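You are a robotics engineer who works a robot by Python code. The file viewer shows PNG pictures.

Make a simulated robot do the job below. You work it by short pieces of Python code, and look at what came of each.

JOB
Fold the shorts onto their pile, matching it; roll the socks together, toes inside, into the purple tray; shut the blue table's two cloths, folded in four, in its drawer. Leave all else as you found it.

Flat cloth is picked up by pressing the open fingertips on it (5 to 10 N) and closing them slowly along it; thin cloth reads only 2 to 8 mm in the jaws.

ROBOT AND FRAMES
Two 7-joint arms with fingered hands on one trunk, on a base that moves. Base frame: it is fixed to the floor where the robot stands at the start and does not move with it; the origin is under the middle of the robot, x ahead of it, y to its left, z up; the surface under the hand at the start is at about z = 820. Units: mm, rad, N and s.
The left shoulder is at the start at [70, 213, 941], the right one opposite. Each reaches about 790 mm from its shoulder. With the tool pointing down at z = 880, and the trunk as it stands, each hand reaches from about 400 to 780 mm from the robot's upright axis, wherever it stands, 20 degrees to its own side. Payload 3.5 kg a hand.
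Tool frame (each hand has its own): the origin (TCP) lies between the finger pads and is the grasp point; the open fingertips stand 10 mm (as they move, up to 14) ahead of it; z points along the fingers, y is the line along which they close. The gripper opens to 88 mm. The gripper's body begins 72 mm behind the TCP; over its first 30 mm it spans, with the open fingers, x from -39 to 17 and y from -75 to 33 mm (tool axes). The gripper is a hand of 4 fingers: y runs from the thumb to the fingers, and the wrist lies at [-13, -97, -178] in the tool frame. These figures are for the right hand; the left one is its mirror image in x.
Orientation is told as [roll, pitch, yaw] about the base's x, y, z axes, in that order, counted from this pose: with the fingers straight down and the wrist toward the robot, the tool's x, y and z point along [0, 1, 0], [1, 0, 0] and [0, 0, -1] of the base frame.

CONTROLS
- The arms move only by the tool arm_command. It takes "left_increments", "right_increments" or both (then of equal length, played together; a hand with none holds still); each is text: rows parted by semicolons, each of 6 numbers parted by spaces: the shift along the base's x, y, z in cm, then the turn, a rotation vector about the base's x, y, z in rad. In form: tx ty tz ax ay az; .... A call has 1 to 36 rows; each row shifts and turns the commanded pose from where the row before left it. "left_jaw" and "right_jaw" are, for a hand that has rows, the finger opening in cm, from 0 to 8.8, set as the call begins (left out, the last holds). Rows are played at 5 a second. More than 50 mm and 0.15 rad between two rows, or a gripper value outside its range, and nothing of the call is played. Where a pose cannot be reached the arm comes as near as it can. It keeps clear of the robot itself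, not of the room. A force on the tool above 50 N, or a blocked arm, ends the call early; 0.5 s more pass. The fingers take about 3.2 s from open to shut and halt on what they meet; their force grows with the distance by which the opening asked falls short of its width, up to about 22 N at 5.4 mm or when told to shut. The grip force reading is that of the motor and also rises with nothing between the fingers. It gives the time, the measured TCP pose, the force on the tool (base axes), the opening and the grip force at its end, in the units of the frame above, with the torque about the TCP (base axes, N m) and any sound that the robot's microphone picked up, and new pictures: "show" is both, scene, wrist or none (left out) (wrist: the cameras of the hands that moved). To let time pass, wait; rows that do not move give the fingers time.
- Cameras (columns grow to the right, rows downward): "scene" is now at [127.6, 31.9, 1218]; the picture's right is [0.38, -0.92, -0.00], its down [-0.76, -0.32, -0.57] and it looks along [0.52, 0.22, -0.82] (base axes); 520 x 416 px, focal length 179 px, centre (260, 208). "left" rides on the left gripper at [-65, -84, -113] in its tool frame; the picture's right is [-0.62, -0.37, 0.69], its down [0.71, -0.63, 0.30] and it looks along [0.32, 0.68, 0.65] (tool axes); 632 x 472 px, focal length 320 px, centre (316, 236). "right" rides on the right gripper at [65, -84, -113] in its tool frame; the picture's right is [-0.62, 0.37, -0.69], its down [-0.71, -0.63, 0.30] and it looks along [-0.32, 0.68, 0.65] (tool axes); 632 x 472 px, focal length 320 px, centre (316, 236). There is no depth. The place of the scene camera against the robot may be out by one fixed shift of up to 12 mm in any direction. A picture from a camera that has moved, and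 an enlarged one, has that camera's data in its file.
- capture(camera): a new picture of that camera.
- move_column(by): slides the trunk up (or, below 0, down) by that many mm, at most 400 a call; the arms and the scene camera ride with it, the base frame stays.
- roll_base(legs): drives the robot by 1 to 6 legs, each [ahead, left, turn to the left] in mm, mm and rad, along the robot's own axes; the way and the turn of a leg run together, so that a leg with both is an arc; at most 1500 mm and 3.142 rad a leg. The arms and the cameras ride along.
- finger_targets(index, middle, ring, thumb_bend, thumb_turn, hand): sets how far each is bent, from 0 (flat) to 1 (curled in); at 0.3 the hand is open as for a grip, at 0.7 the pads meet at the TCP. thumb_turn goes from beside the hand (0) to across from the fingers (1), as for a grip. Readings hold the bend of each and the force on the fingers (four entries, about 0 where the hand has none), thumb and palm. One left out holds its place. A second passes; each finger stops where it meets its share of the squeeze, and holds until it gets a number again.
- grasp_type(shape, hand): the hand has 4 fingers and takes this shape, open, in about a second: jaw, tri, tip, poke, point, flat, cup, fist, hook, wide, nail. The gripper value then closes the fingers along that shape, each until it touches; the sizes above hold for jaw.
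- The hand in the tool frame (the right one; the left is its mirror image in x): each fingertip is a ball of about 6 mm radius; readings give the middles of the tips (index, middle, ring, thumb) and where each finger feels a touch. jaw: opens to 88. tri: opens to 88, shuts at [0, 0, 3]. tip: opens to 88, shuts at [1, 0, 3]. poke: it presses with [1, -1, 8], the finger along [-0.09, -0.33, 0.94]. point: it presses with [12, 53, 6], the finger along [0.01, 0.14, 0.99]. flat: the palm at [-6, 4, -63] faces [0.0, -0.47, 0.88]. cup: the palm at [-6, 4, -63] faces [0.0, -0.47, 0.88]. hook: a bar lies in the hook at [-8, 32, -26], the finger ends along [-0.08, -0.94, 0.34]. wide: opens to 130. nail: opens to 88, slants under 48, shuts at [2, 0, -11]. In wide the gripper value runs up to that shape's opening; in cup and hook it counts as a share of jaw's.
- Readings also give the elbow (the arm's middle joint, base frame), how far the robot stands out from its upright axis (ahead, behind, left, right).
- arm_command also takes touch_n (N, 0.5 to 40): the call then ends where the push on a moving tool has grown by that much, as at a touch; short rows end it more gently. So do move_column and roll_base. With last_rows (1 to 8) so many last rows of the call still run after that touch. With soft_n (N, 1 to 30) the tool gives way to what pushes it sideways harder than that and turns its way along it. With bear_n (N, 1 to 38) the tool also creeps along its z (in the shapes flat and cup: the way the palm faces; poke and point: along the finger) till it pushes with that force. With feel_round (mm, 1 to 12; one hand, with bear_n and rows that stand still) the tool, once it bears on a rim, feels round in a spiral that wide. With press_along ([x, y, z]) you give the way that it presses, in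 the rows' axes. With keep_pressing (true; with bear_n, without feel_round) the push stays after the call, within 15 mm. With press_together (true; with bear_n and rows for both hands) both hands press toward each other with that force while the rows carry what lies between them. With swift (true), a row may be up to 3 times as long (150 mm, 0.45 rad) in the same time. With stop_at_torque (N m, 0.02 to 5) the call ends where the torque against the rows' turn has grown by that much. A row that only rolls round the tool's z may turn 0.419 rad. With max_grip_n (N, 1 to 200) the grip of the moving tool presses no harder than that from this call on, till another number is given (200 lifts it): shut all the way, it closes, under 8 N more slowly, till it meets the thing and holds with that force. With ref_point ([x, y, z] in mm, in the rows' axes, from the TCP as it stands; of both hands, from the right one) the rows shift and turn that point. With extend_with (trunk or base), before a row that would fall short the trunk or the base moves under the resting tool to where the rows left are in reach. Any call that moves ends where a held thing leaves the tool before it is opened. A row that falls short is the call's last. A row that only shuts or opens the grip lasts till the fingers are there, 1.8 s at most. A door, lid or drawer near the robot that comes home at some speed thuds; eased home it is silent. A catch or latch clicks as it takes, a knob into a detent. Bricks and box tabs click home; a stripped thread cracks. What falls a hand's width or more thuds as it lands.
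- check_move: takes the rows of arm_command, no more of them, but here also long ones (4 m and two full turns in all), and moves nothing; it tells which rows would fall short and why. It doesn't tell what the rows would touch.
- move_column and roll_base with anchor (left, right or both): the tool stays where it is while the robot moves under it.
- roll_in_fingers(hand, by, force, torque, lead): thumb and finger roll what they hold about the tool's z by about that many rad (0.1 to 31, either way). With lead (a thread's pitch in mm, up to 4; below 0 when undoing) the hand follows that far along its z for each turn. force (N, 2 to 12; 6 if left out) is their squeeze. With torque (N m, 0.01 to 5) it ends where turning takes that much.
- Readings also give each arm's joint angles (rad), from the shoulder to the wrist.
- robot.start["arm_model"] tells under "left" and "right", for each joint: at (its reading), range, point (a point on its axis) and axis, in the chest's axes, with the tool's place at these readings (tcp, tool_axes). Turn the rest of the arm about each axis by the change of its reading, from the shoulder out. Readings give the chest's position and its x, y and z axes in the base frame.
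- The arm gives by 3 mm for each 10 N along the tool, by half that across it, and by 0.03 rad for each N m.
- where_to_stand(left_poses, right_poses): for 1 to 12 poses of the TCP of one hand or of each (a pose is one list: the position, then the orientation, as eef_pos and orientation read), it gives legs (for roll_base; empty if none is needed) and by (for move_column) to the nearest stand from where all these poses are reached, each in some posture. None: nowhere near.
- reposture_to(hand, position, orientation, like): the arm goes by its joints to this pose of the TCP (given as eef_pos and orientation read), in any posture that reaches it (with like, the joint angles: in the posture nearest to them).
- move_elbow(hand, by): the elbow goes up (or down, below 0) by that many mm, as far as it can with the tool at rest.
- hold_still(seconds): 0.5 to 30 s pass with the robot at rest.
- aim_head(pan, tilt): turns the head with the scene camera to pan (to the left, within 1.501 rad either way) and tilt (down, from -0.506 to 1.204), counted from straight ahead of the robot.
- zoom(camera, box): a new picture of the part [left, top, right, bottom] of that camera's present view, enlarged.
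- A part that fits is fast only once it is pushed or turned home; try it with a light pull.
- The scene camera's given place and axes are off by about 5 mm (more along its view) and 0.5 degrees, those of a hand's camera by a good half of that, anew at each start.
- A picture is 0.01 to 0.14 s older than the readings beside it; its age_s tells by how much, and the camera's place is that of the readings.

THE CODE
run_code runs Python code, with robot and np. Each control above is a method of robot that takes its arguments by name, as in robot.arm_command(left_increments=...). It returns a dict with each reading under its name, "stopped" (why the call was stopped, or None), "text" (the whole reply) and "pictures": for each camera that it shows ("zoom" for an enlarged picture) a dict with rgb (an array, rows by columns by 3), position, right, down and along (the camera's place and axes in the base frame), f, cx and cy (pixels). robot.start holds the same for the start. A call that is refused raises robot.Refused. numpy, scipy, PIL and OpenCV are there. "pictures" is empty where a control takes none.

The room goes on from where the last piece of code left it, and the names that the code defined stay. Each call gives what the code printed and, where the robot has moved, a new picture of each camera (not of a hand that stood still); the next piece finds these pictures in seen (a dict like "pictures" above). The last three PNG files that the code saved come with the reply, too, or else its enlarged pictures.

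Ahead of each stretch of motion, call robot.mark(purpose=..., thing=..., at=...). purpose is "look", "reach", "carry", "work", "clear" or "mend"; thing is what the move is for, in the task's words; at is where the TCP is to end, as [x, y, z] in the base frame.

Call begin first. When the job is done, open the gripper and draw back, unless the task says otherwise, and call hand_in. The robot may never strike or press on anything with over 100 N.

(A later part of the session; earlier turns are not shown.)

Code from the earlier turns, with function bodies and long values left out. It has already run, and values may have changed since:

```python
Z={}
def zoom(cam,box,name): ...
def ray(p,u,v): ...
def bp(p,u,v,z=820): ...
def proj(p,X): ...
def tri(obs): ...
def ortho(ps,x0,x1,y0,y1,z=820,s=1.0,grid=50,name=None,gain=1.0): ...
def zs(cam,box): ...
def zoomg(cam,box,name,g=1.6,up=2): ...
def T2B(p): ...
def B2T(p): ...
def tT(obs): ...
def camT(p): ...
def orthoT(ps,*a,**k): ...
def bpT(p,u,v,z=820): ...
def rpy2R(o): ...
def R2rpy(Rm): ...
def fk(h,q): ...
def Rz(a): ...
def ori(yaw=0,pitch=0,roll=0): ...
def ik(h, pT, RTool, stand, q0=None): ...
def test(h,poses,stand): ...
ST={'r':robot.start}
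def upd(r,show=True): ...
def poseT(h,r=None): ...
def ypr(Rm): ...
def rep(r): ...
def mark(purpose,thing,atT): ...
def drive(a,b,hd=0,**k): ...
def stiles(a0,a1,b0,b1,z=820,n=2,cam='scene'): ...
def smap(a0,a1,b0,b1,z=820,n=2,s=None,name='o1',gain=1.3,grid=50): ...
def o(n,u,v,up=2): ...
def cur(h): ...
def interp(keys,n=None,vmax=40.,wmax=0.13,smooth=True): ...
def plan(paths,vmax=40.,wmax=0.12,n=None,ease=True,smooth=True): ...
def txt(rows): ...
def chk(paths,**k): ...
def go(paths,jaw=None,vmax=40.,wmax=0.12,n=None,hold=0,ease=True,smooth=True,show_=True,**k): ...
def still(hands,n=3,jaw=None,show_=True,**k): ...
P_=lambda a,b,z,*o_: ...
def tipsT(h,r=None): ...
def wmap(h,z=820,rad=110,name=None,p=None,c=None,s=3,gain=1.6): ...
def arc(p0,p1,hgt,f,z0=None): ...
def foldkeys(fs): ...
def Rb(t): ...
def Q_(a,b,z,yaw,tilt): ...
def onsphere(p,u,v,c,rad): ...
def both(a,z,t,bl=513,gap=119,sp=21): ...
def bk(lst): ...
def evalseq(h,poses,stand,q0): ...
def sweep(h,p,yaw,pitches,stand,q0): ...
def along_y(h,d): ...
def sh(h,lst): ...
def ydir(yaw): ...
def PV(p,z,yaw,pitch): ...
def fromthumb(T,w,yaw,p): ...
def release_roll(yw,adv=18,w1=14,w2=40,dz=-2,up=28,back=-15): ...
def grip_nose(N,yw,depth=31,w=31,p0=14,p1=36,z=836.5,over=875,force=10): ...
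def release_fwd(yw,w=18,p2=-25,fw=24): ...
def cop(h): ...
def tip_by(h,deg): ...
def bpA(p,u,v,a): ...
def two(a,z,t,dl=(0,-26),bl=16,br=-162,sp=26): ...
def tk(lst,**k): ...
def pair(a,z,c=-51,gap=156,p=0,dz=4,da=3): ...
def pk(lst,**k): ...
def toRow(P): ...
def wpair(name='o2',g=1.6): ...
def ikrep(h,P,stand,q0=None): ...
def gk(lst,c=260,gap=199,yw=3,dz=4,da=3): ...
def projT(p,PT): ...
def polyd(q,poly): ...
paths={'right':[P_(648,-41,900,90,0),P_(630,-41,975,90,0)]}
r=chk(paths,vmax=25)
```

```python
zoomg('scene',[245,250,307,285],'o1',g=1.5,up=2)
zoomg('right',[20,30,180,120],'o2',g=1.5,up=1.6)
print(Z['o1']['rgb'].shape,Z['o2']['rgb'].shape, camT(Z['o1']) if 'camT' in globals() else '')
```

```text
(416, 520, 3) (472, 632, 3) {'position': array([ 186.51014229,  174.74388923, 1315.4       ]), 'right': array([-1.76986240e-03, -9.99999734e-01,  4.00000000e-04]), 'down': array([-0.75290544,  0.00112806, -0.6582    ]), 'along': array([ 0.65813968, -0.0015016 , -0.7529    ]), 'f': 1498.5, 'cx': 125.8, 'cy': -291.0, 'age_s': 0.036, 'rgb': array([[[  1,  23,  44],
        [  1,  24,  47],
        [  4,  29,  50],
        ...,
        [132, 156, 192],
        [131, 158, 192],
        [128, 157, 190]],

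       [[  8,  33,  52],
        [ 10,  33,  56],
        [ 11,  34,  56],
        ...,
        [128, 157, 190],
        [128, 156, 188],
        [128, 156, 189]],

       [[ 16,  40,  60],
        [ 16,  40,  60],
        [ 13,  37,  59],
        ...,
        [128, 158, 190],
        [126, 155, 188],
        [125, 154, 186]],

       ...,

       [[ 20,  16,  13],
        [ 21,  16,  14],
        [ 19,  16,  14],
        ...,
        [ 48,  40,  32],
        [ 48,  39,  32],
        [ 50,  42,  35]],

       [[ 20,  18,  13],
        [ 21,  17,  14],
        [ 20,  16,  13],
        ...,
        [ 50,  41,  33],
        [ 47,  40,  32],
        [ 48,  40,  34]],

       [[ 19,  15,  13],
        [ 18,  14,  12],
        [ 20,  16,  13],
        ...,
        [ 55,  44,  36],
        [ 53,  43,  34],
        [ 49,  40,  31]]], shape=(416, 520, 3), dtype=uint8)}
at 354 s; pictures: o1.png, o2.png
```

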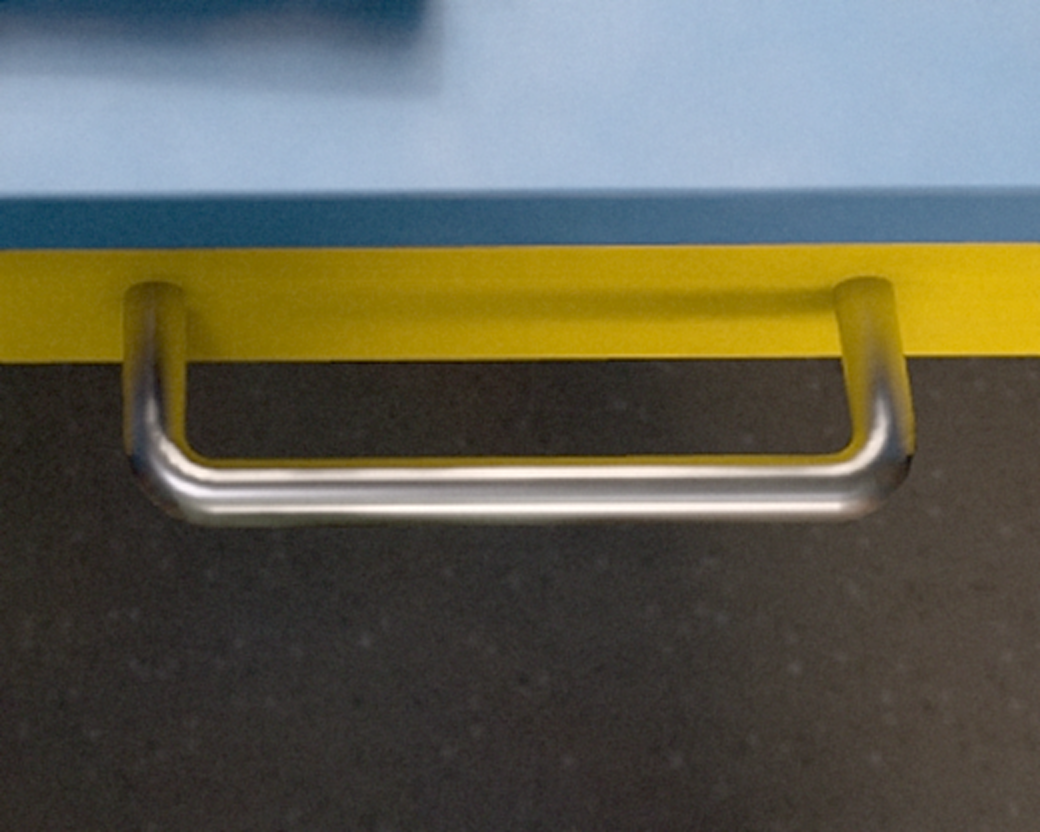

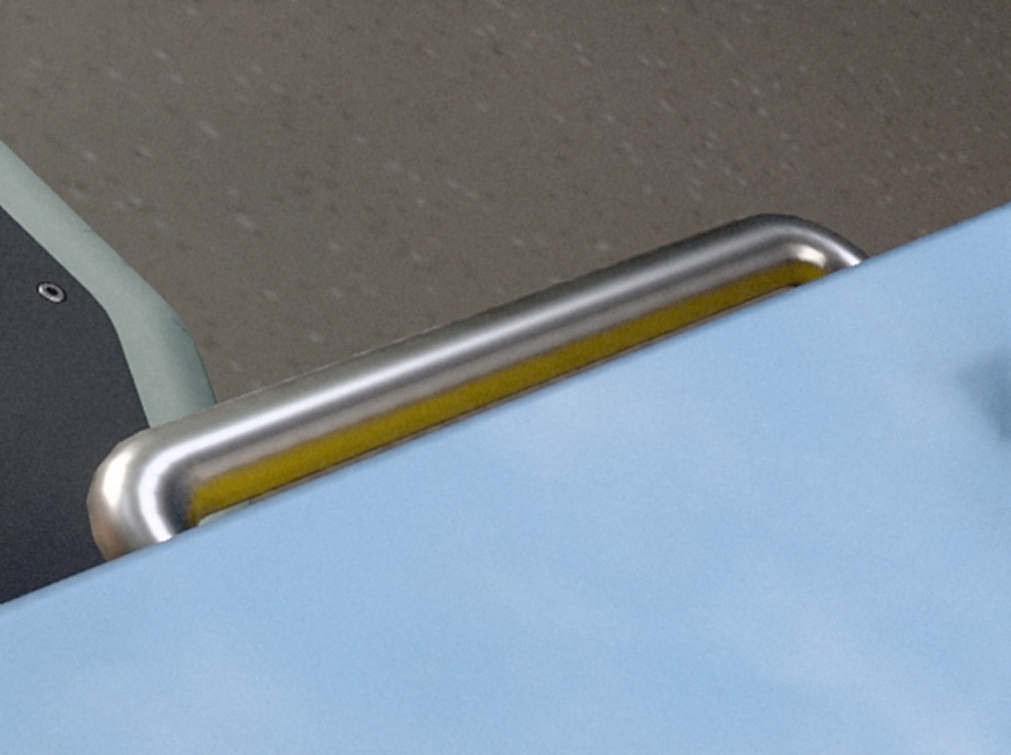

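```python
zs_,zr=Z['o1'],Z['o2']
# bar axis: intersect planes
for zz in (745,755,765,775):
    print(zz,'scene',np.round(bpT(zs_,520/2,490/2,zz)),'wrist',np.round(bpT(zr,490/1.6,352/1.6,zz)), 'ends',np.round(bpT(zs_,155/2,440/2,zz)),np.round(bpT(zs_,882/2,440/2,zz)),'root',np.round(bpT(zs_,152/2,295/2,zz)))
print('edge top scene',np.round(bpT(zs_,260,193/2,820)),'wrist',np.round(bpT(zr,490/1.6,410/1.6,824)))
for a_ in (437,445): print(a_,'edge bottom',np.round(bpA(zs_,260,247/2,a_)),'front bottom',np.round(bpA(zs_,260,359/2,a_)))
qL=np.array(ST['r']['left_joint angles'])
for st in ((46,172,0,1029),(-60,140,0,1029),(-60,140,0,950),(-120,120,0,1029),(-180,120,0,1029)):
    print(st)
    for a_ in (400,210):
        if a_-st[0]>300: ikrep('left',P_(a_,150,757,0,42),st,qL)
```

```text
745 scene [411. 122. 745.] wrist [401. 138. 745.] ends [421. 193. 745.] [421.  51. 745.] root [451. 194. 745.]
755 scene [407. 123. 755.] wrist [406. 131. 755.] ends [417. 193. 755.] [416.  53. 755.] root [446. 194. 755.]
765 scene [403. 124. 765.] wrist [410. 123. 765.] ends [413. 192. 765.] [412.  56. 765.] root [441. 193. 765.]
775 scene [399. 125. 775.] wrist [415. 115. 775.] ends [408. 192. 775.] [408.  58. 775.] root [437. 193. 775.]
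edge top scene [435. 126. 820.] wrist [445.  70. 824.]
437 edge bottom [437. 124. 795.] front bottom [437. 121. 745.]
445 edge bottom [445. 123. 778.] front bottom [445. 119. 727.]
(46, 172, 0, 1029)
left [400. 150. 757.] [ 0. 42.  0.] err 18.7 8.6 margin 0.00 [ 1.44  0.09  0.89  2.27  0.    2.01 -0.89] elbow [405. 388. 973.] wrist [238. 185. 839.]
(-60, 140, 0, 1029)
left [400. 150. 757.] [ 0. 42.  0.] err 0.0 0.0 margin 0.14 [ 1.4   0.26  1.05  2.09  0.37  1.87 -0.72] elbow [293. 403. 966.] wrist [209. 163. 824.]
(-60, 140, 0, 950)
left [400. 150. 757.] [ 0. 42.  0.] err 0.0 0.0 margin 0.12 [ 1.41  0.38  1.28  2.26  0.22  1.89 -1.09] elbow [287. 436. 899.] wrist [209. 163. 824.]
(-120, 120, 0, 1029)
left [400. 150. 757.] [ 0. 42.  0.] err 0.0 0.0 margin 0.36 [ 1.53  0.29  0.98  1.97  0.4   1.65 -0.61] elbow [ 237.  392. 1001.] wrist [209. 163. 824.]
left [210. 150. 757.] [ 0. 42.  0.] err 24.1 11.3 margin 0.00 [ 1.55  0.17  0.73  2.45  0.01  2.01 -0.74] elbow [ 241.  364. 1002.] wrist [ 58. 190. 849.]
(-180, 120, 0, 1029)
left [400. 150. 757.] [ 0. 42.  0.] err 0.0 0.0 margin 0.57 [ 1.61  0.22  0.9   1.76  0.36  1.44 -0.56] elbow [ 181.  375. 1023.] wrist [209. 163. 824.]
left [210. 150. 757.] [ 0. 42.  0.] err 7.9 3.6 margin 0.00 [ 1.54  0.17  0.76  2.31  0.01  2.01 -0.77] elbow [ 181.  362. 1001.] wrist [ 31. 172. 832.]
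at 354 s; pictures: none, as the robot has not moved
```

```python
mark('reach','drawer handle',[372,135,800])
drive(-225,150)
paths={'left':[P_(300,290,880,-2,34),P_(368,135,803,0,42)]}
r=chk(paths)
if 'every row is in reach' in r['text']:
    go(paths,jaw={'left':32})
    zoomg('left',[200,120,560,440],'o1',g=1.5,up=1.6)
    zoomg('scene',[225,170,315,242],'o2',g=1.5,up=2)
```

```text
t 356.8 stopped: None
  left [249.6 408.5 919.6] [-3.8 19.6 -0.2] F [ 0.1 -0.3  0. ] w 33.9 g 0.1 ff [0.1, 0.0, 0.1, 0.0, 0.0, 0.1] q [ 2.35  1.25  1.1   2.41  1.07  0.5  -0.58]
  right [360.2 -63.3 970.4] [89.6 -0.4  0.5] F [-0.7 -0.3 -0.1] w 5.1 g 11.9 ff [0.0, 0.0, 0.0, 0.0, 0.1, 0.0] q [ 2.22  0.43  0.55  0.94  0.24 -1.39 -1.77]
  base [-231.  157.] -0.002 chest z 1028.3
9 rows: every row is in reach
left fingertips at the last pose, as now bent (base frame): [[364.0, 182.0, 817.0], [362.0, 196.0, 817.0], [359.0, 210.0, 820.0], [328.0, 182.0, 786.0]]
t 359.4 stopped: None
  left [367.1 133.1 803. ] [-0.1 42.1 -0.1] F [ 0.1 -0.4 -0.2] w 33.0 g 0.0 ff [0.1, 0.1, 0.0, 0.0, 0.1, 0.0] q [ 1.81 -0.19  0.86  1.59  1.29  1.11  0.48]
  right [359.7 -64.1 970.9] [89.7 -0.3  0.4] F [-0.9  0.  -0.1] w 5.1 g 11.9 ff [0.0, 0.0, 0.0, 0.0, 0.1, 0.0] q [ 2.22  0.43  0.55  0.95  0.25 -1.38 -1.77]
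  base [-231.  157.] -0.002 chest z 1027.9
  > left joints allow a turn about the tool's z of: [0.349, -0.175]
at 360 s; pictures: scene, right, left, o1.png, o2.png
```

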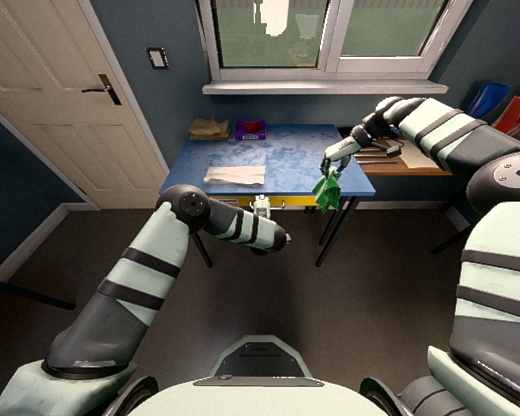

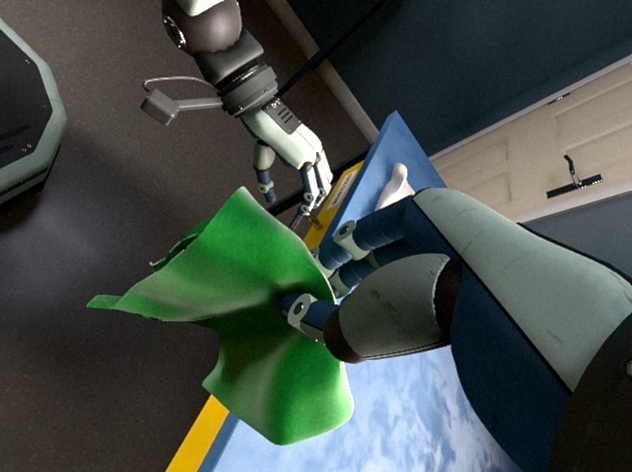

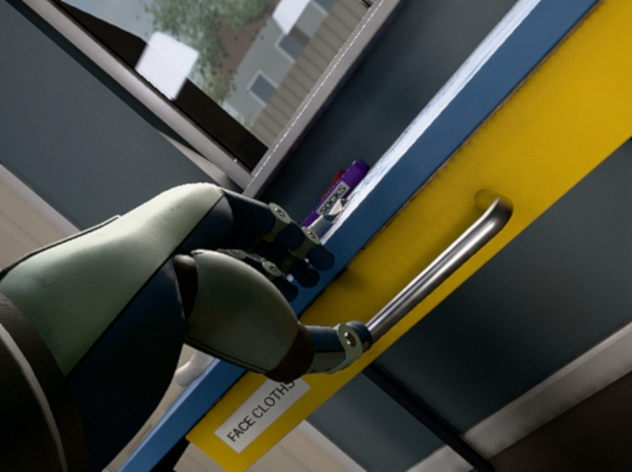

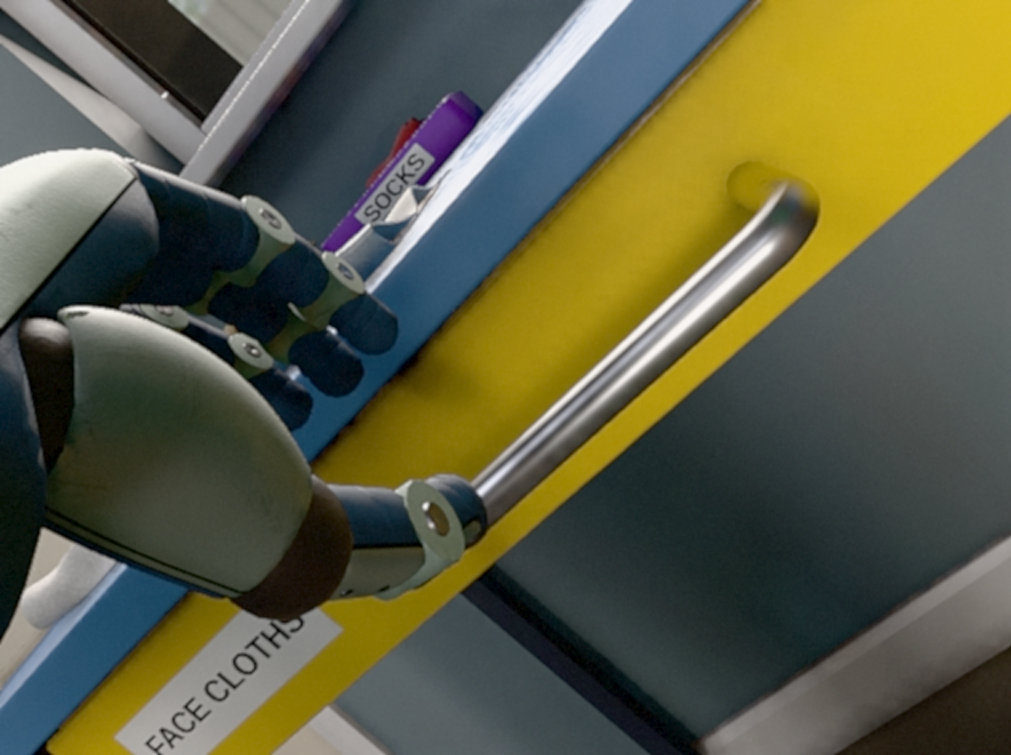

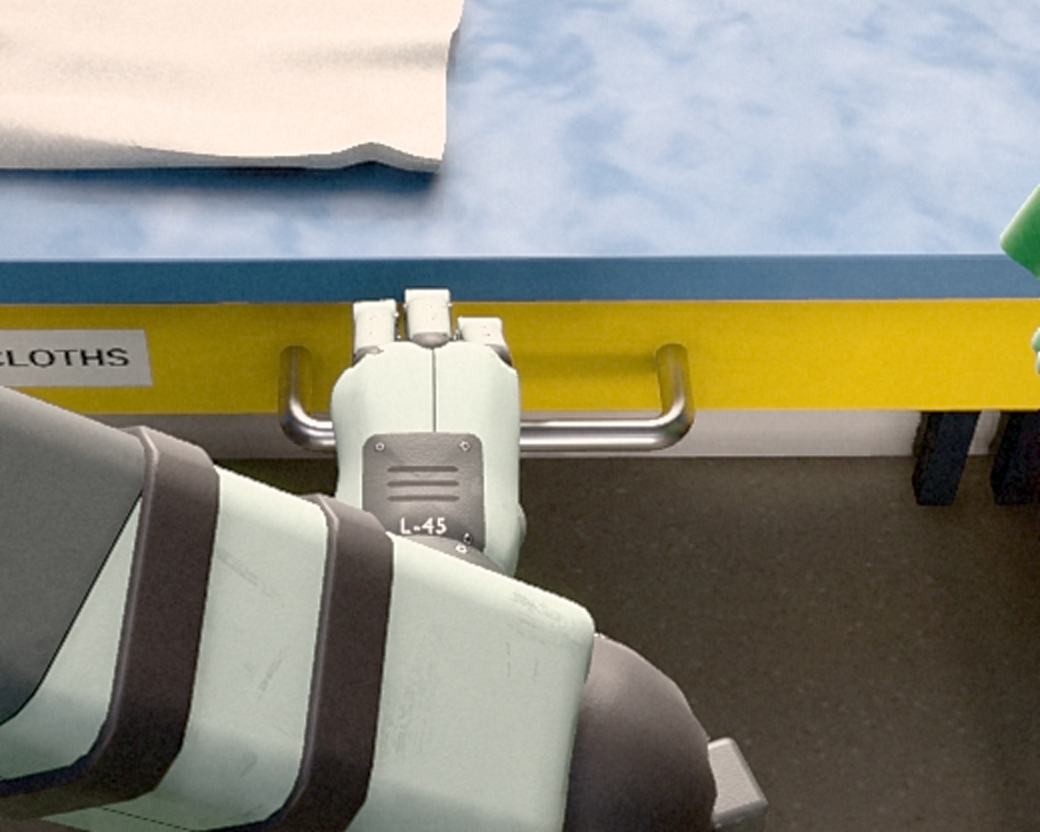

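```python
zl,zs2=Z['o1'],Z['o2']
for a_ in (395,400,405,410,415):
    print(a_,'wrist',np.round(bpA(zl,620/1.6,383/1.6,a_)),np.round(bpA(zl,500/1.6,497/1.6,a_)),'scene',np.round(bpA(zs2,590/2,435/2,a_)),'old scene',np.round(bpA(zs_,260,245,a_)))
for a_ in (435,440,445,450):
    print(a_,'root',np.round(bpA(zl,752/1.6,187/1.6,a_)),'front top',np.round(bpA(zl,600/1.6,165/1.6,a_)),'bottom',np.round(bpA(zl,700/1.6,385/1.6,a_)),'scene root',np.round(bpA(zs2,670/2,357/2,a_)),'bottom',np.round(bpA(zs2,800/2,410/2,a_)),'edge',np.round(bpA(zs2,600/2,256/2,a_)))
```

```text
395 wrist [395. 105. 764.] [395. 145. 763.] scene [395.  87. 769.] old scene [395. 126. 785.]
400 wrist [400. 106. 762.] [400. 148. 761.] scene [400.  86. 763.] old scene [400. 125. 773.]
405 wrist [405. 107. 760.] [405. 150. 759.] scene [405.  85. 758.] old scene [405. 124. 760.]
410 wrist [410. 108. 758.] [410. 152. 757.] scene [410.  85. 752.] old scene [410. 123. 747.]
415 wrist [415. 109. 756.] [415. 154. 755.] scene [415.  84. 746.] old scene [415. 121. 734.]
435 root [435.  53. 763.] front top [435.  73. 795.] bottom [435.  99. 733.] scene root [435.  55. 767.] bottom [435.   3. 738.] edge [435.  84. 818.]
440 root [440.  53. 761.] front top [440.  73. 794.] bottom [440. 100. 731.] scene root [440.  54. 761.] bottom [440.   2. 732.] edge [440.  83. 813.]
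445 root [445.  52. 759.] front top [445.  73. 793.] bottom [445. 101. 728.] scene root [445.  53. 756.] bottom [445.   0. 726.] edge [445.  83. 808.]
450 root [450.  52. 758.] front top [450.  73. 792.] bottom [450. 101. 726.] scene root [450.  52. 751.] bottom [450.  -1. 721.] edge [450.  82. 803.]
at 360 s; pictures: none, as the robot has not moved
```

```python
mark('reach','drawer handle',[409,120,755])
r=go({'left':[P_(385,122,782,0,42),P_(409,120,755,0,42)]},vmax=16)
if not r['stopped']:
    r=still(['left'],n=7,jaw={'left':0},max_grip_n=200)
    print([l for l in ST['r']['text'].split('\n') if l.startswith('left_') and ('finger' in l or 'touch' in l or 'bend' in l)])
    zoomg('left',[240,200,440,380],'o1',g=1.5,up=1.4)
```

```text
t 362.8 stopped: None
  left [408.6 122.8 756.1] [ 0.1 42.   0. ] F [ 0.1 -0.2 -0.1] w 33.0 g 0.1 ff [0.1, 0.0, 0.0, 0.0, 0.0, 0.1] q [ 1.69 -0.22  0.74  1.34  0.88  1.08  0.13]
  right [359.8 -64.3 970.8] [89.7 -0.3  0.4] F [-0.9  0.   0. ] w 5.1 g 12.0 ff [0.1, 0.0, 0.0, 0.1, 0.0, 0.0] q [ 2.22  0.43  0.55  0.94  0.25 -1.38 -1.77]
  base [-231.  157.] -0.002 chest z 1027.9
  > left joints allow a turn about the tool's z of: [0.349, -0.873]
t 366.3 stopped: None
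  left [409.2 123.4 751.4] [ 0.1 41.6  0.1] F [ 2.8  1.  -0.9] w 4.3 g 22.4 ff [10.8, 3.2, 1.8, 0.1, 17.4, 0.0] q [ 1.69 -0.22  0.73  1.33  0.87  1.08  0.13]
  right [360.6 -64.3 970.2] [89.7 -0.3  0.5] F [-1.  -0.3 -0.2] w 5.1 g 11.9 ff [0.1, 0.0, 0.0, 0.0, 0.0, 0.1] q [ 2.23  0.43  0.55  0.95  0.25 -1.38 -1.77]
  base [-231.  157.] -0.002 chest z 1027.8
  > left joints allow a turn about the tool's z of: [0.349, -0.873]
['left_bend: [0.7, 0.71, 0.68, 0.7, 1.0]', 'left_finger forces: [10.8, 3.2, 1.8, 0.1, 17.4, 0.0]', 'left_fingertips: [[-6.8, 7.3, 1.3], [9.2, 6.1, 1.8], [23.1, 10.8, -1.2], [-1.6, -0.8, 0.3]]', 'left_touch: [[-7.8, 8.5, -4.5], [8.5, 7.4, -4.3], [22.9, 8.7, -4.0], [-1.2, -0.8, -6.0]]']
at 366 s; pictures: scene, left, o1.png
```

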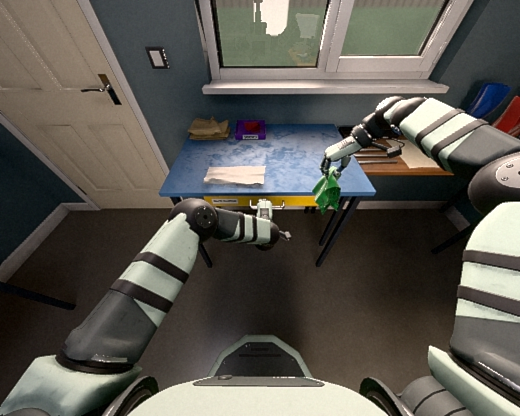

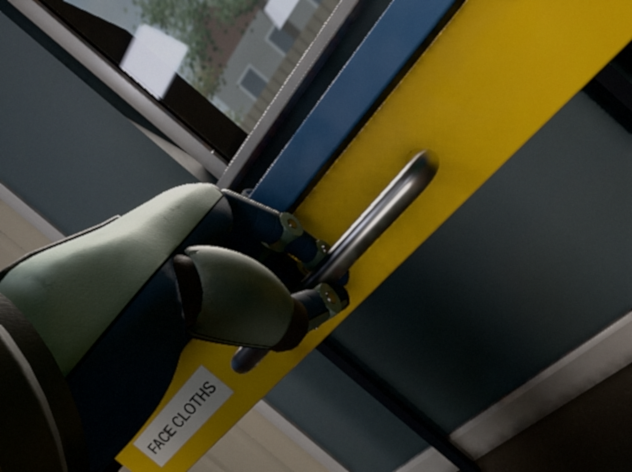

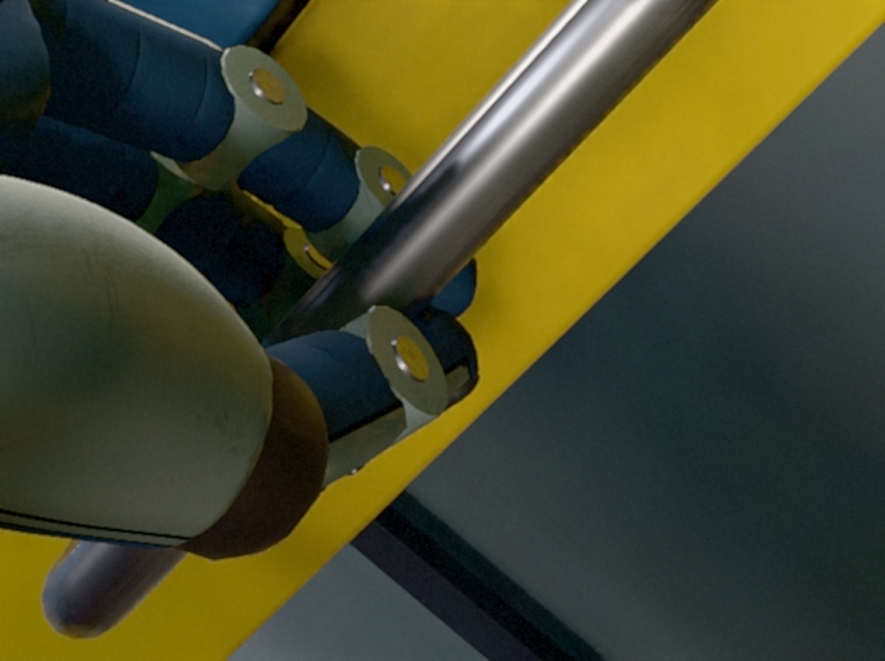

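```python
mark('work','drawer: pull open',[209,123,752])
r=go({'left':[P_(391,123,752,0,42)]},n=4,ease=False,touch_n=22)
if not r['stopped']:
    paths={'left':[P_(209,123,752,0,34)]}
    c=chk(paths,vmax=20)
    if 'every row is in reach' in c['text']:
        r=go(paths,vmax=20)
zoomg('scene',[170,170,350,314],'o1',g=1.5,up=2);
```

```text
t 367.5 stopped: None
  left [390.9 121.5 751.4] [-0.2 41.5  0.1] F [ 2.9 -2.1 -3. ] w 3.2 g 22.0 ff [13.1, 3.9, 1.9, 0.0, 18.6, 0.0] q [ 1.68 -0.2   0.79  1.4   0.97  1.15  0.18]
  right [360.6 -64.5 970.1] [89.7 -0.3  0.5] F [-1.1  0.1 -0.3] w 5.1 g 12.2 ff [0.1, 0.1, 0.0, 0.0, 0.0, 0.0] q [ 2.23  0.43  0.55  0.95  0.25 -1.38 -1.77]
  base [-231.  157.] -0.002 chest z 1027.9
  > left joints allow a turn about the tool's z of: [0.349, -1.047]
11 rows: every row is in reach
left fingertips at the last pose, as now bent (base frame): [[197.0, 150.0, 760.0], [194.0, 160.0, 758.0], [193.0, 174.0, 763.0], [190.0, 151.0, 756.0]]
t 370.4 stopped: None
  left [209.6 122.8 754.2] [-0.1 34.8  0.4] F [ 3.1 -5.6 -4.6] w 1.0 g 21.8 ff [13.6, 2.6, 2.0, 0.0, 19.5, 0.0] q [ 0.85  0.2   1.74  2.04  1.08  1.99 -0.71]
  right [360.5 -65.  970.2] [89.6 -0.3  0.5] F [-0.6  0.1 -0.2] w 5.1 g 12.0 ff [0.1, 0.0, 0.0, 0.0, 0.0, 0.0] q [ 2.22  0.43  0.55  0.95  0.25 -1.38 -1.77]
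  base [-231.  157.] -0.002 chest z 1028.1
  > left joints allow a turn about the tool's z of: [0.524, 0.0]
at 370 s; pictures: scene, left, o1.png
```

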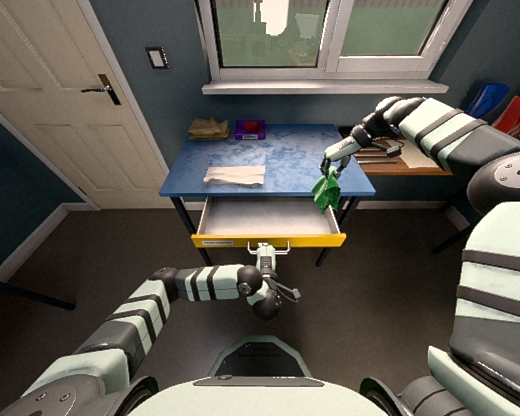

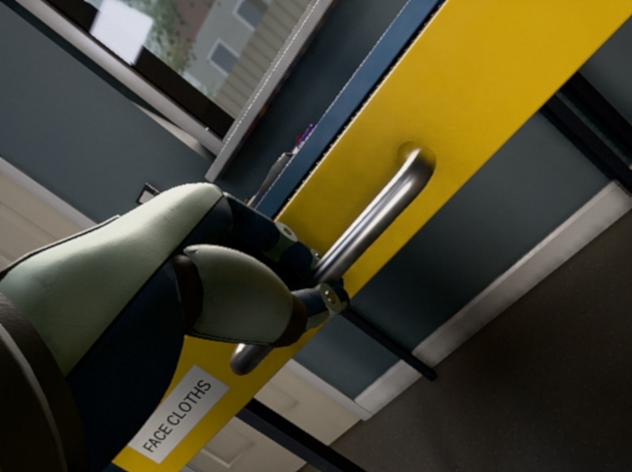

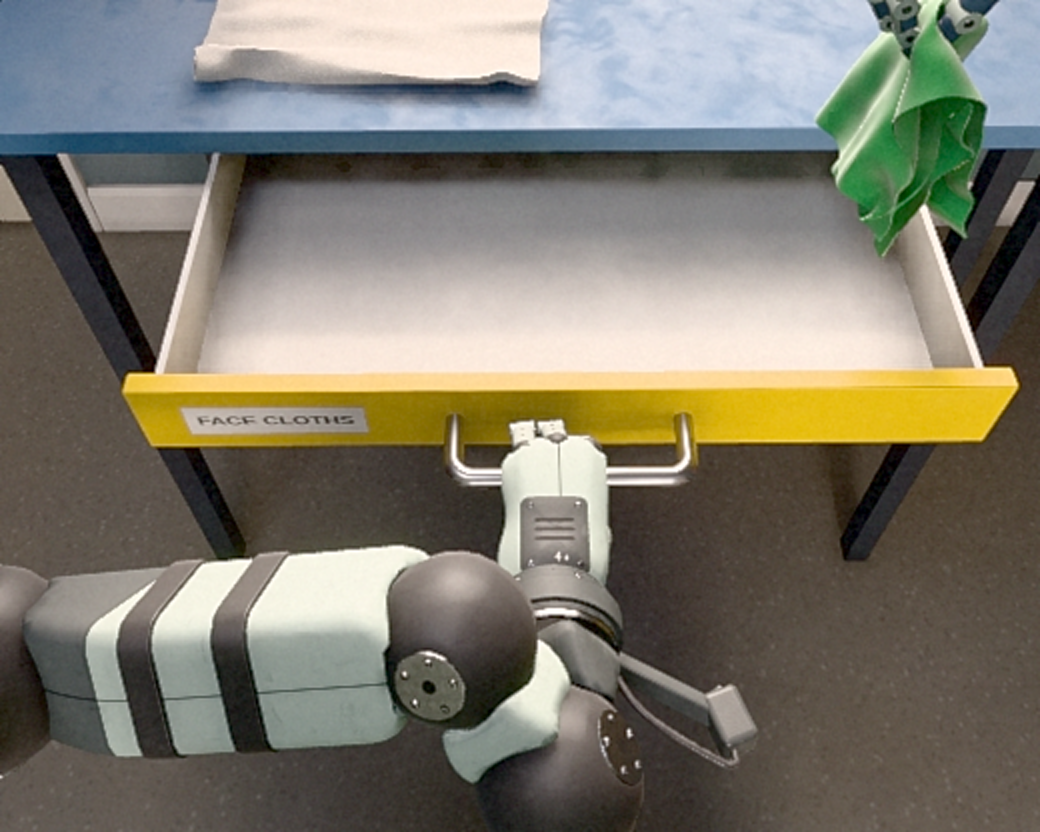

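```python
zd=Z['o1']
for zz in (780,790,794):
    print(zz,'L in',np.round(bpT(zd,166/2,372/2,zz)),np.round(bpT(zd,221/2,155/2,zz)),'R in',np.round(bpT(zd,975/2,368/2,zz)),np.round(bpT(zd,922/2,215/2,zz)),'front in',np.round(bpT(zd,560/2,371/2,zz)),'front out',np.round(bpT(zd,560/2,387/2,zz)))
for zz in (730,735,740,745,750):
    print(zz,'floor L',np.round(bpT(zd,200/2,372/2,zz)),np.round(bpT(zd,243/2,182/2,zz)),'R',np.round(bpT(zd,932/2,368/2,zz)),np.round(bpT(zd,897/2,258/2,zz)))
zoomg('scene',[300,160,356,220],'o2',g=1.5,up=2);
```

```text
780 L in [261. 367. 780.] [447. 368. 780.] R in [ 263. -126.  780.] [ 388. -126.  780.] front in [262. 127. 780.] front out [250. 127. 780.]
790 L in [255. 363. 790.] [437. 364. 790.] R in [ 257. -121.  790.] [ 379. -121.  790.] front in [255. 127. 790.] front out [244. 128. 790.]
794 L in [252. 361. 794.] [433. 363. 794.] R in [ 254. -119.  794.] [ 375. -119.  794.] front in [253. 127. 794.] front out [242. 128. 794.]
730 floor L [293. 364. 730.] [467. 366. 730.] R [ 296. -123.  730.] [ 390. -123.  730.]
735 floor L [290. 363. 735.] [462. 364. 735.] R [ 292. -121.  735.] [ 386. -120.  735.]
740 floor L [287. 361. 740.] [457. 363. 740.] R [ 289. -119.  740.] [ 382. -118.  740.]
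745 floor L [284. 359. 745.] [453. 361. 745.] R [ 286. -116.  745.] [ 378. -116.  745.]
750 floor L [281. 357. 750.] [448. 359. 750.] R [ 283. -114.  750.] [ 374. -113.  750.]
at 370 s; pictures: o2.png
```

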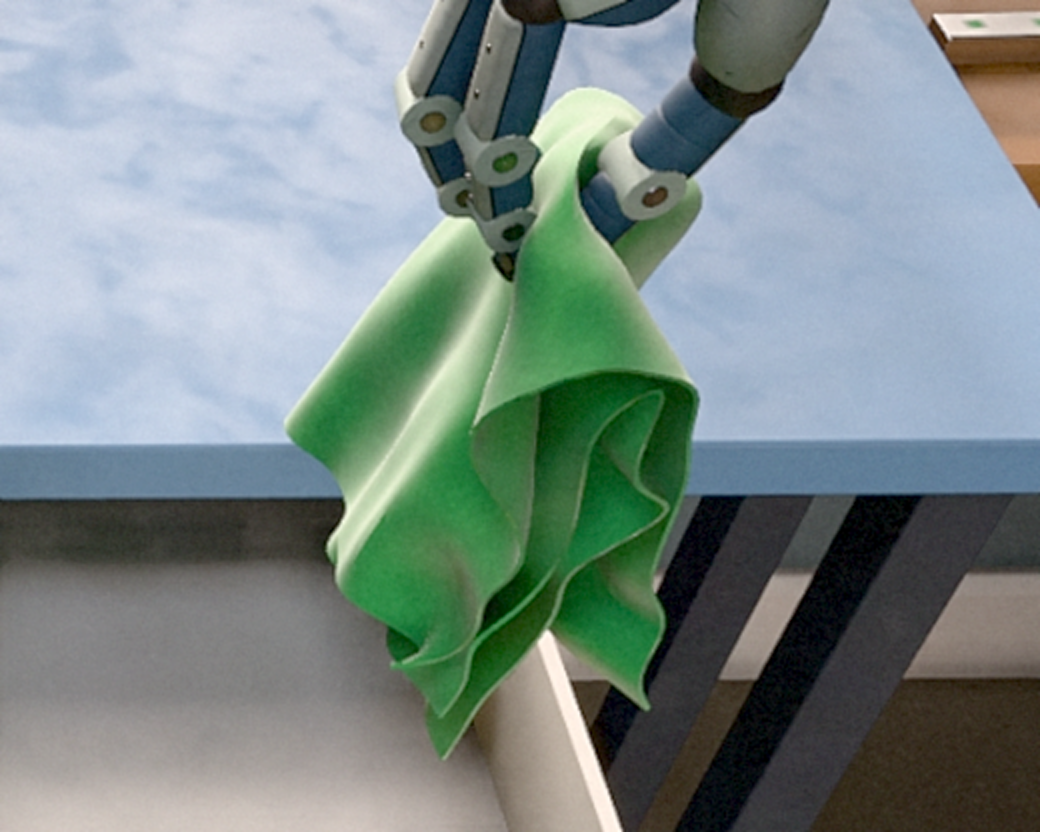

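```python
paths={'right':[P_(347,-170,945,90,-8),P_(343,-195,880,90,-20),P_(343,-135,836,90,-30),P_(343,-60,800,90,-30)]}
c=chk(paths,vmax=28)
if 'every row is in reach' in c['text']:
    mark('carry','green cloth into the drawer',[343,25,757])
    r=go(paths,vmax=28)
    zoomg('scene',[280,180,370,252],'o1',g=1.5,up=2)
```

```text
14 rows: every row is in reach
right fingertips at the last pose, as now bent (base frame): [[341.0, -6.0, 794.0], [356.0, -4.0, 794.0], [369.0, -5.0, 798.0], [346.0, -16.0, 802.0]]
t 374.2 stopped: None
  left [209.4 124.1 754.3] [ 0.2 34.9  0.2] F [ 0.9 -1.1 -6.1] w 0.0 g 21.9 ff [14.2, 1.3, 1.7, 0.0, 20.4, 0.0] q [ 0.85  0.2   1.74  2.04  1.08  2.   -0.71]
  right [342.2 -57.8 800.3] [ 90.2 -29.9  -0.1] F [-0.9 -0.5  0.4] w 5.2 g 12.8 ff [0.0, 0.0, 0.0, 0.0, 0.0, 0.0] q [ 2.14  0.13  0.27  1.26  0.28 -0.87 -1.75]
  base [-231.  157.] -0.002 chest z 1027.8
  > right joints allow a turn about the tool's z of: [2.618, -1.047]
at 374 s; pictures: scene, right, o1.png
```

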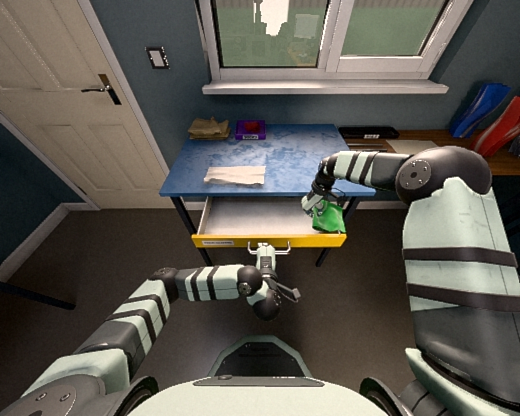

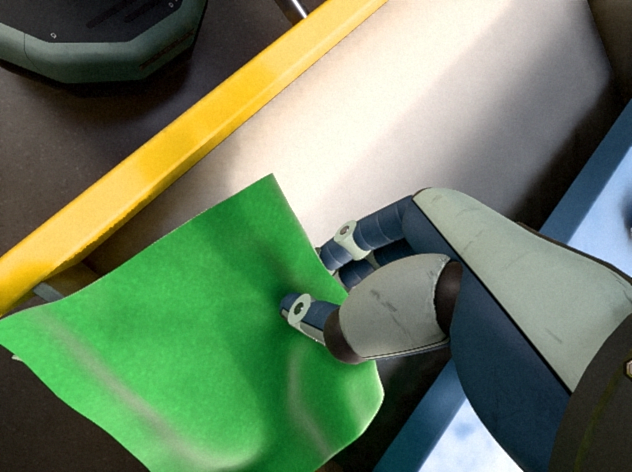

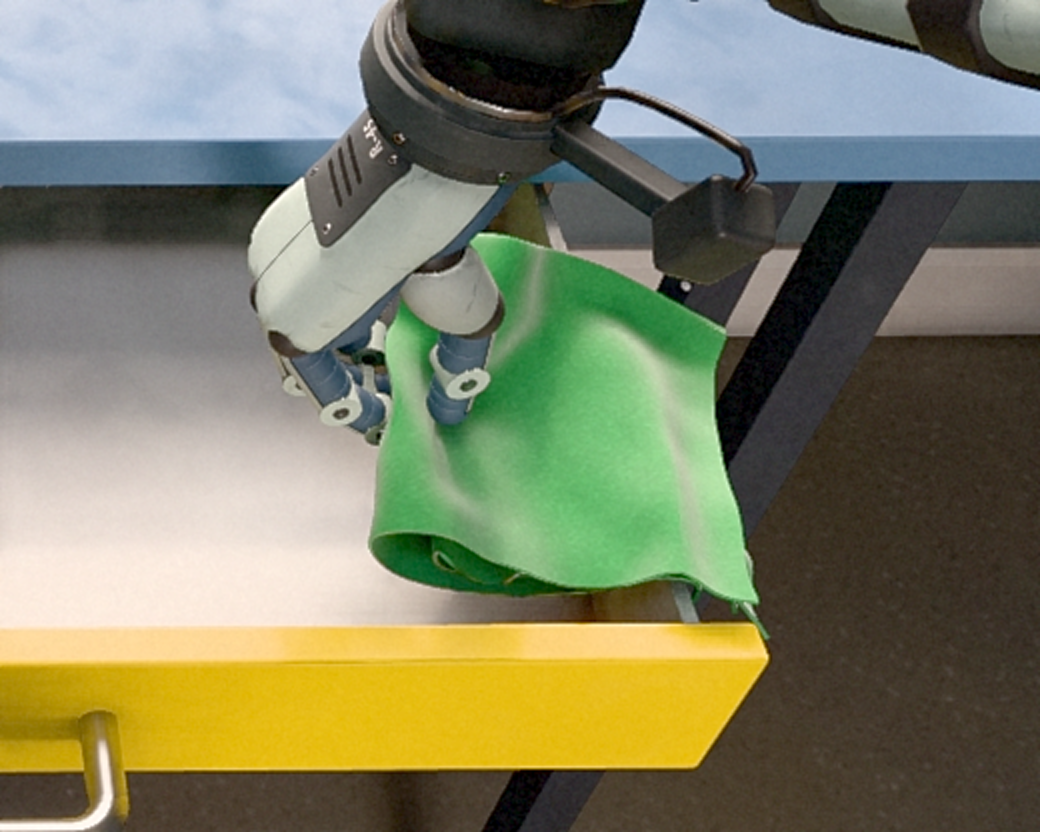

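```python
paths={'right':[P_(350,-20,780,90,-32),P_(355,18,761,90,-34)]}
c=chk(paths,vmax=15)
if 'every row is in reach' in c['text']:
    r=go(paths,vmax=15)
    zoomg('scene',[265,180,355,252],'o1',g=1.5,up=2)
    wmap('right',z=745,rad=120,s=3.5,gain=1.2,c=(350,-20),name='o2')
```

```text
7 rows: every row is in reach
right fingertips at the last pose, as now bent (base frame): [[343.0, 70.0, 755.0], [358.0, 72.0, 755.0], [372.0, 70.0, 760.0], [349.0, 61.0, 764.0]]
t 376.0 stopped: None
  left [209.4 123.4 754.2] [ 0.1 34.9  0.2] F [ 0.5 -3.1 -6.3] w 1.0 g 22.1 ff [13.8, 2.7, 1.7, 0.1, 21.1, 0.0] q [ 0.85  0.2   1.74  2.04  1.08  1.99 -0.71]
  right [354.9  17.5 760.7] [ 89.8 -34.    0.2] F [-0.4 -0.7  0.6] w 5.3 g 11.7 ff [0.1, 0.1, 0.1, 0.0, 0.0, 0.0] q [ 1.98 -0.08  0.31  1.07  0.32 -0.88 -1.62]
  base [-231.  157.] -0.002 chest z 1027.8
  > right joints allow a turn about the tool's z of: [2.094, -0.524]
at 376 s; pictures: scene, right, o1.png, o2.png
```

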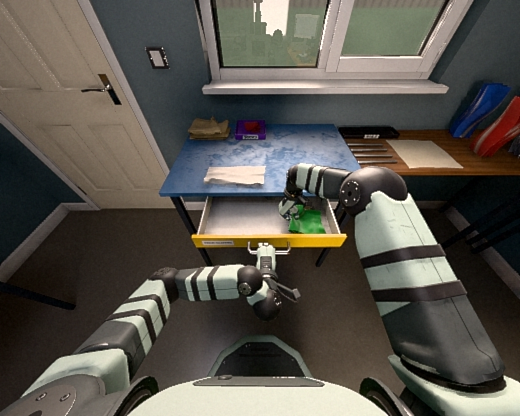

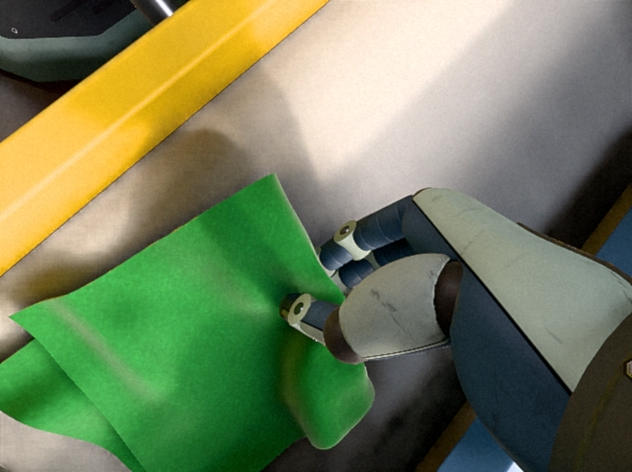

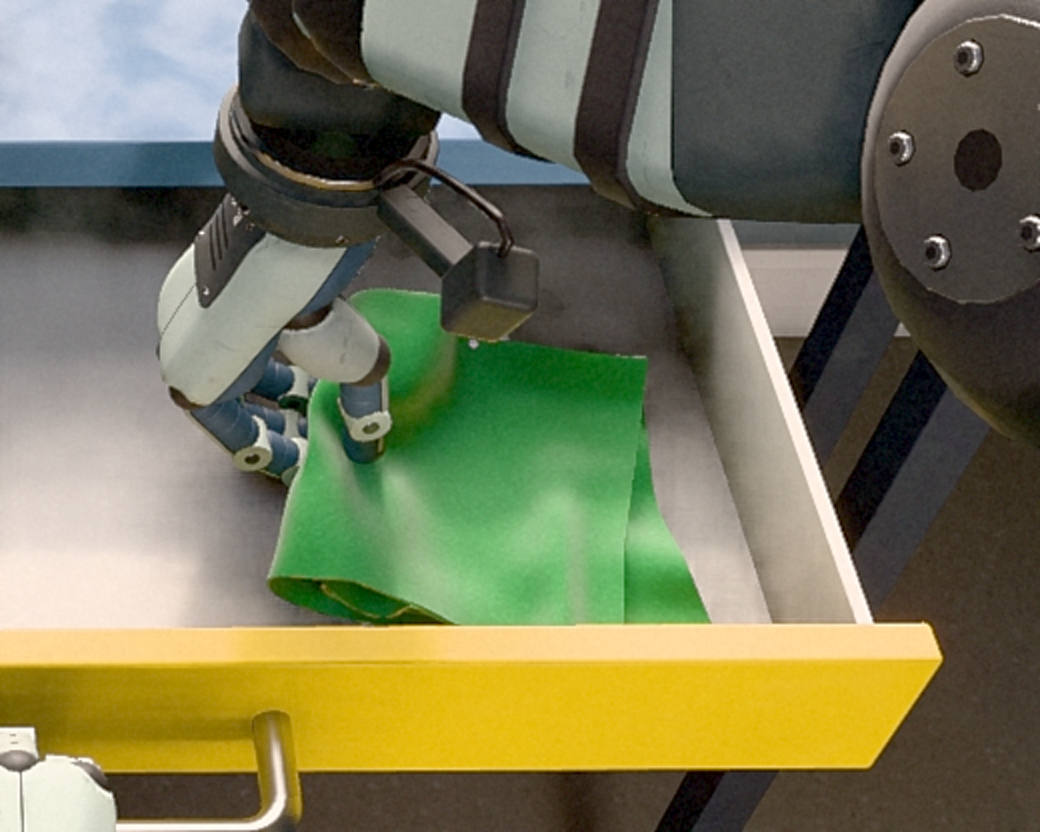

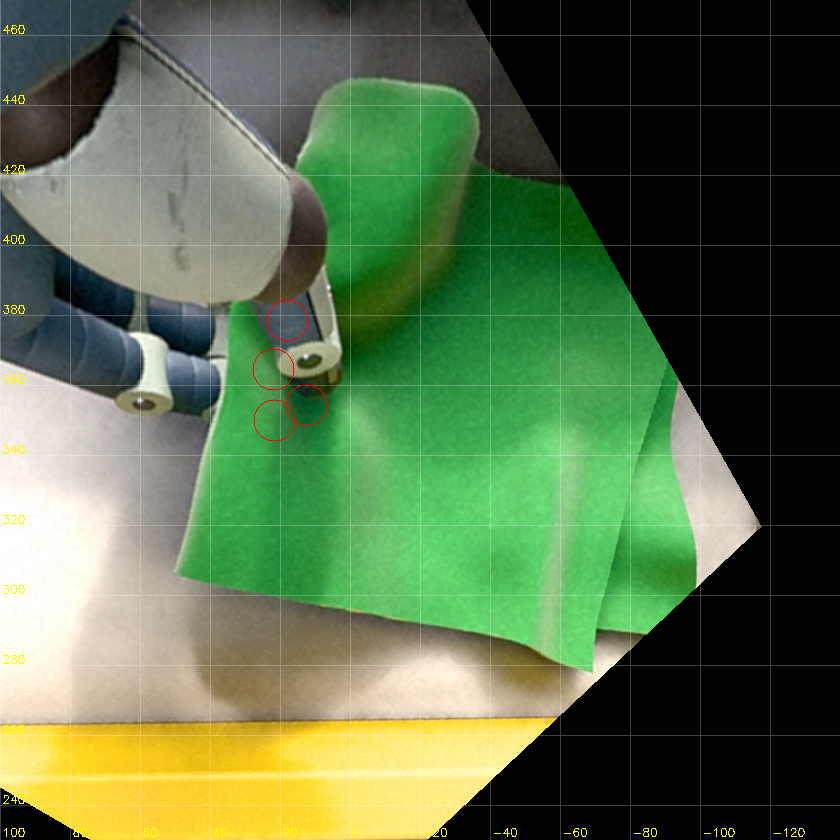

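```python
mark('clear','green cloth: let go',[355,75,800])
r=go({'right':[P_(355,34,768,90,-34)]},jaw={'right':28},n=5,ease=False,show_=False)
r=go({'right':[P_(355,62,778,90,-30),P_(355,80,812,90,-20)]},vmax=16)
zoomg('scene',[265,180,355,252],'o1',g=1.5,up=2);
```

```text
t 379.4 stopped: None
  left [209.4 123.4 754.2] [ 0.1 34.9  0.2] F [ 0.6 -3.3 -6.6] w 1.3 g 22.3 ff [14.1, 2.1, 1.8, 0.0, 20.8, 0.1] q [ 0.85  0.2   1.74  2.04  1.08  1.99 -0.71]
  right [355.5  79.7 812. ] [ 89.9 -20.3   0.2] F [-0.4 -0.5  0.3] w 26.3 g 0.0 ff [0.0, 0.0, 0.0, 0.0, 0.0, 0.0] q [ 2.05  0.    0.48  1.09  0.24 -0.93 -1.55]
  base [-231.  157.] -0.002 chest z 1027.8
  > right joints allow a turn about the tool's z of: [2.094, -0.524]
at 379 s; pictures: scene, right, o1.png
```

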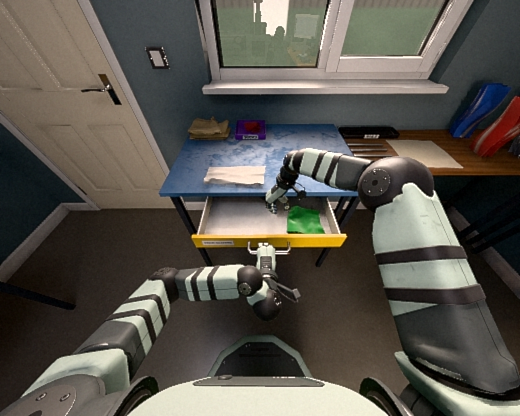

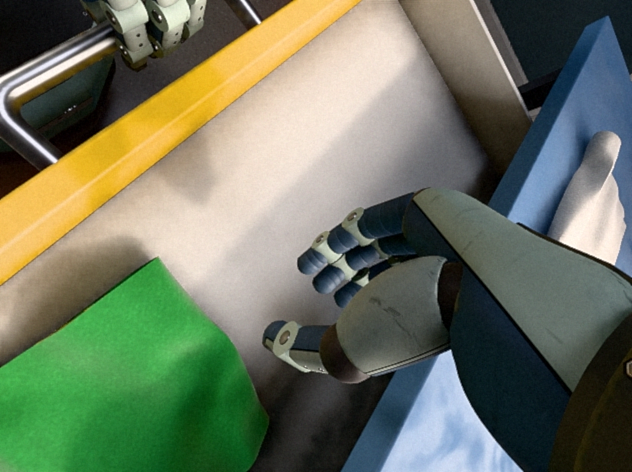

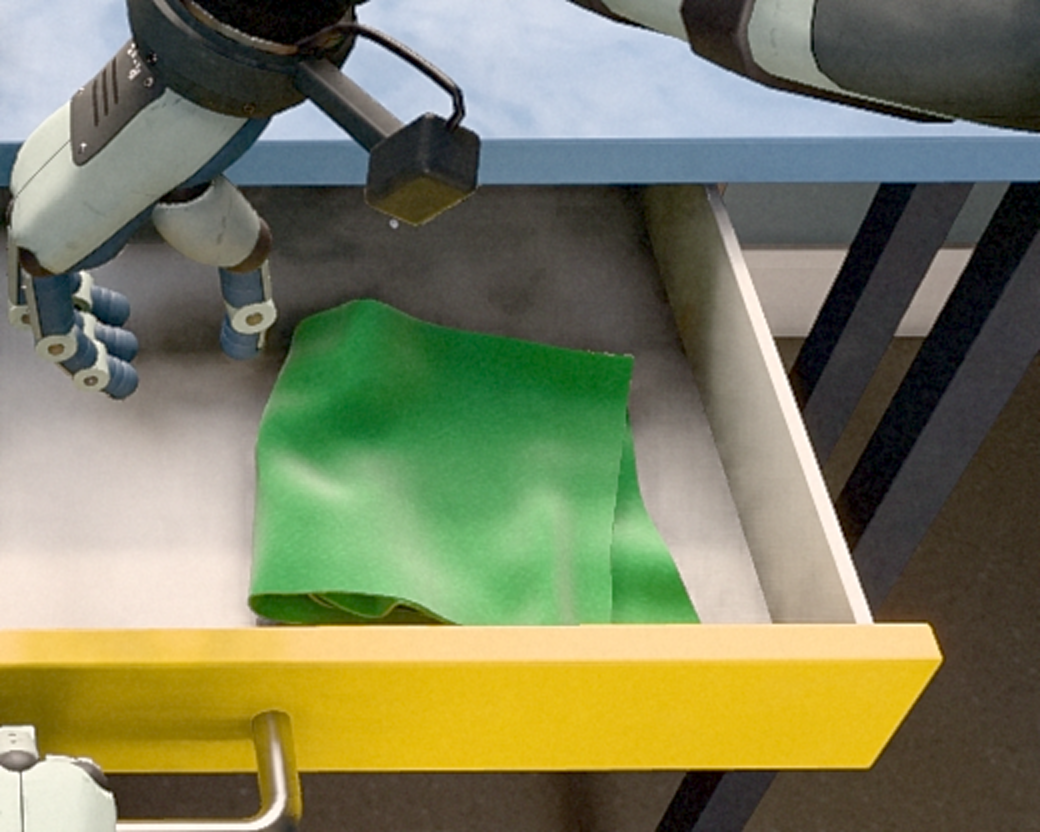

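```python
mark('clear','drawer handle',[182,125,790])
r=still(['left'],n=6,jaw={'left':34},show_=False)
paths={'left':[P_(186,124,785,0,34),P_(230,190,870,-30,18),P_(385,258,890,-90,0)],'right':[P_(354,70,850,90,-14),P_(345,-30,905,80,0),P_(330,-150,930,60,5)]}
c=chk(paths)
if 'every row is in reach' in c['text']:
    mark('reach','grey cloth: middle of the strip',[546,258,890])
    go(paths,show_=False)
    drive(-70,157)
    smap(440,680,90,430,name='o1',gain=1.0)
    wmap('left',z=823,rad=150,s=3,gain=1.0,c=(545,258),name='o2')
    smap(240,450,-140,100,z=742,name='o3',gain=1.3)
```

```text
17 rows: left hand would fall short: row 6, 7, 8, 9, 10, 11, 12, 13, 14, 15, 16, 17 (row 6: joint 3, 7 at its end (1 is at the shoulder); short by 9.0 mm and 0.052 rad; another posture of the arm reaches the last pose; with extend_with the robot looks for a place from which the rows are in reach)
left fingertips at the last pose, as now bent (base frame): [[343.0, 286.0, 891.0], [357.0, 288.0, 891.0], [371.0, 290.0, 893.0], [342.0, 334.0, 891.0]]
right fingertips at the last pose, as now bent (base frame): [[351.0, -83.0, 929.0], [364.0, -88.0, 928.0], [377.0, -93.0, 932.0], [340.0, -122.0, 925.0]]
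at 384 s; pictures: scene, left
```

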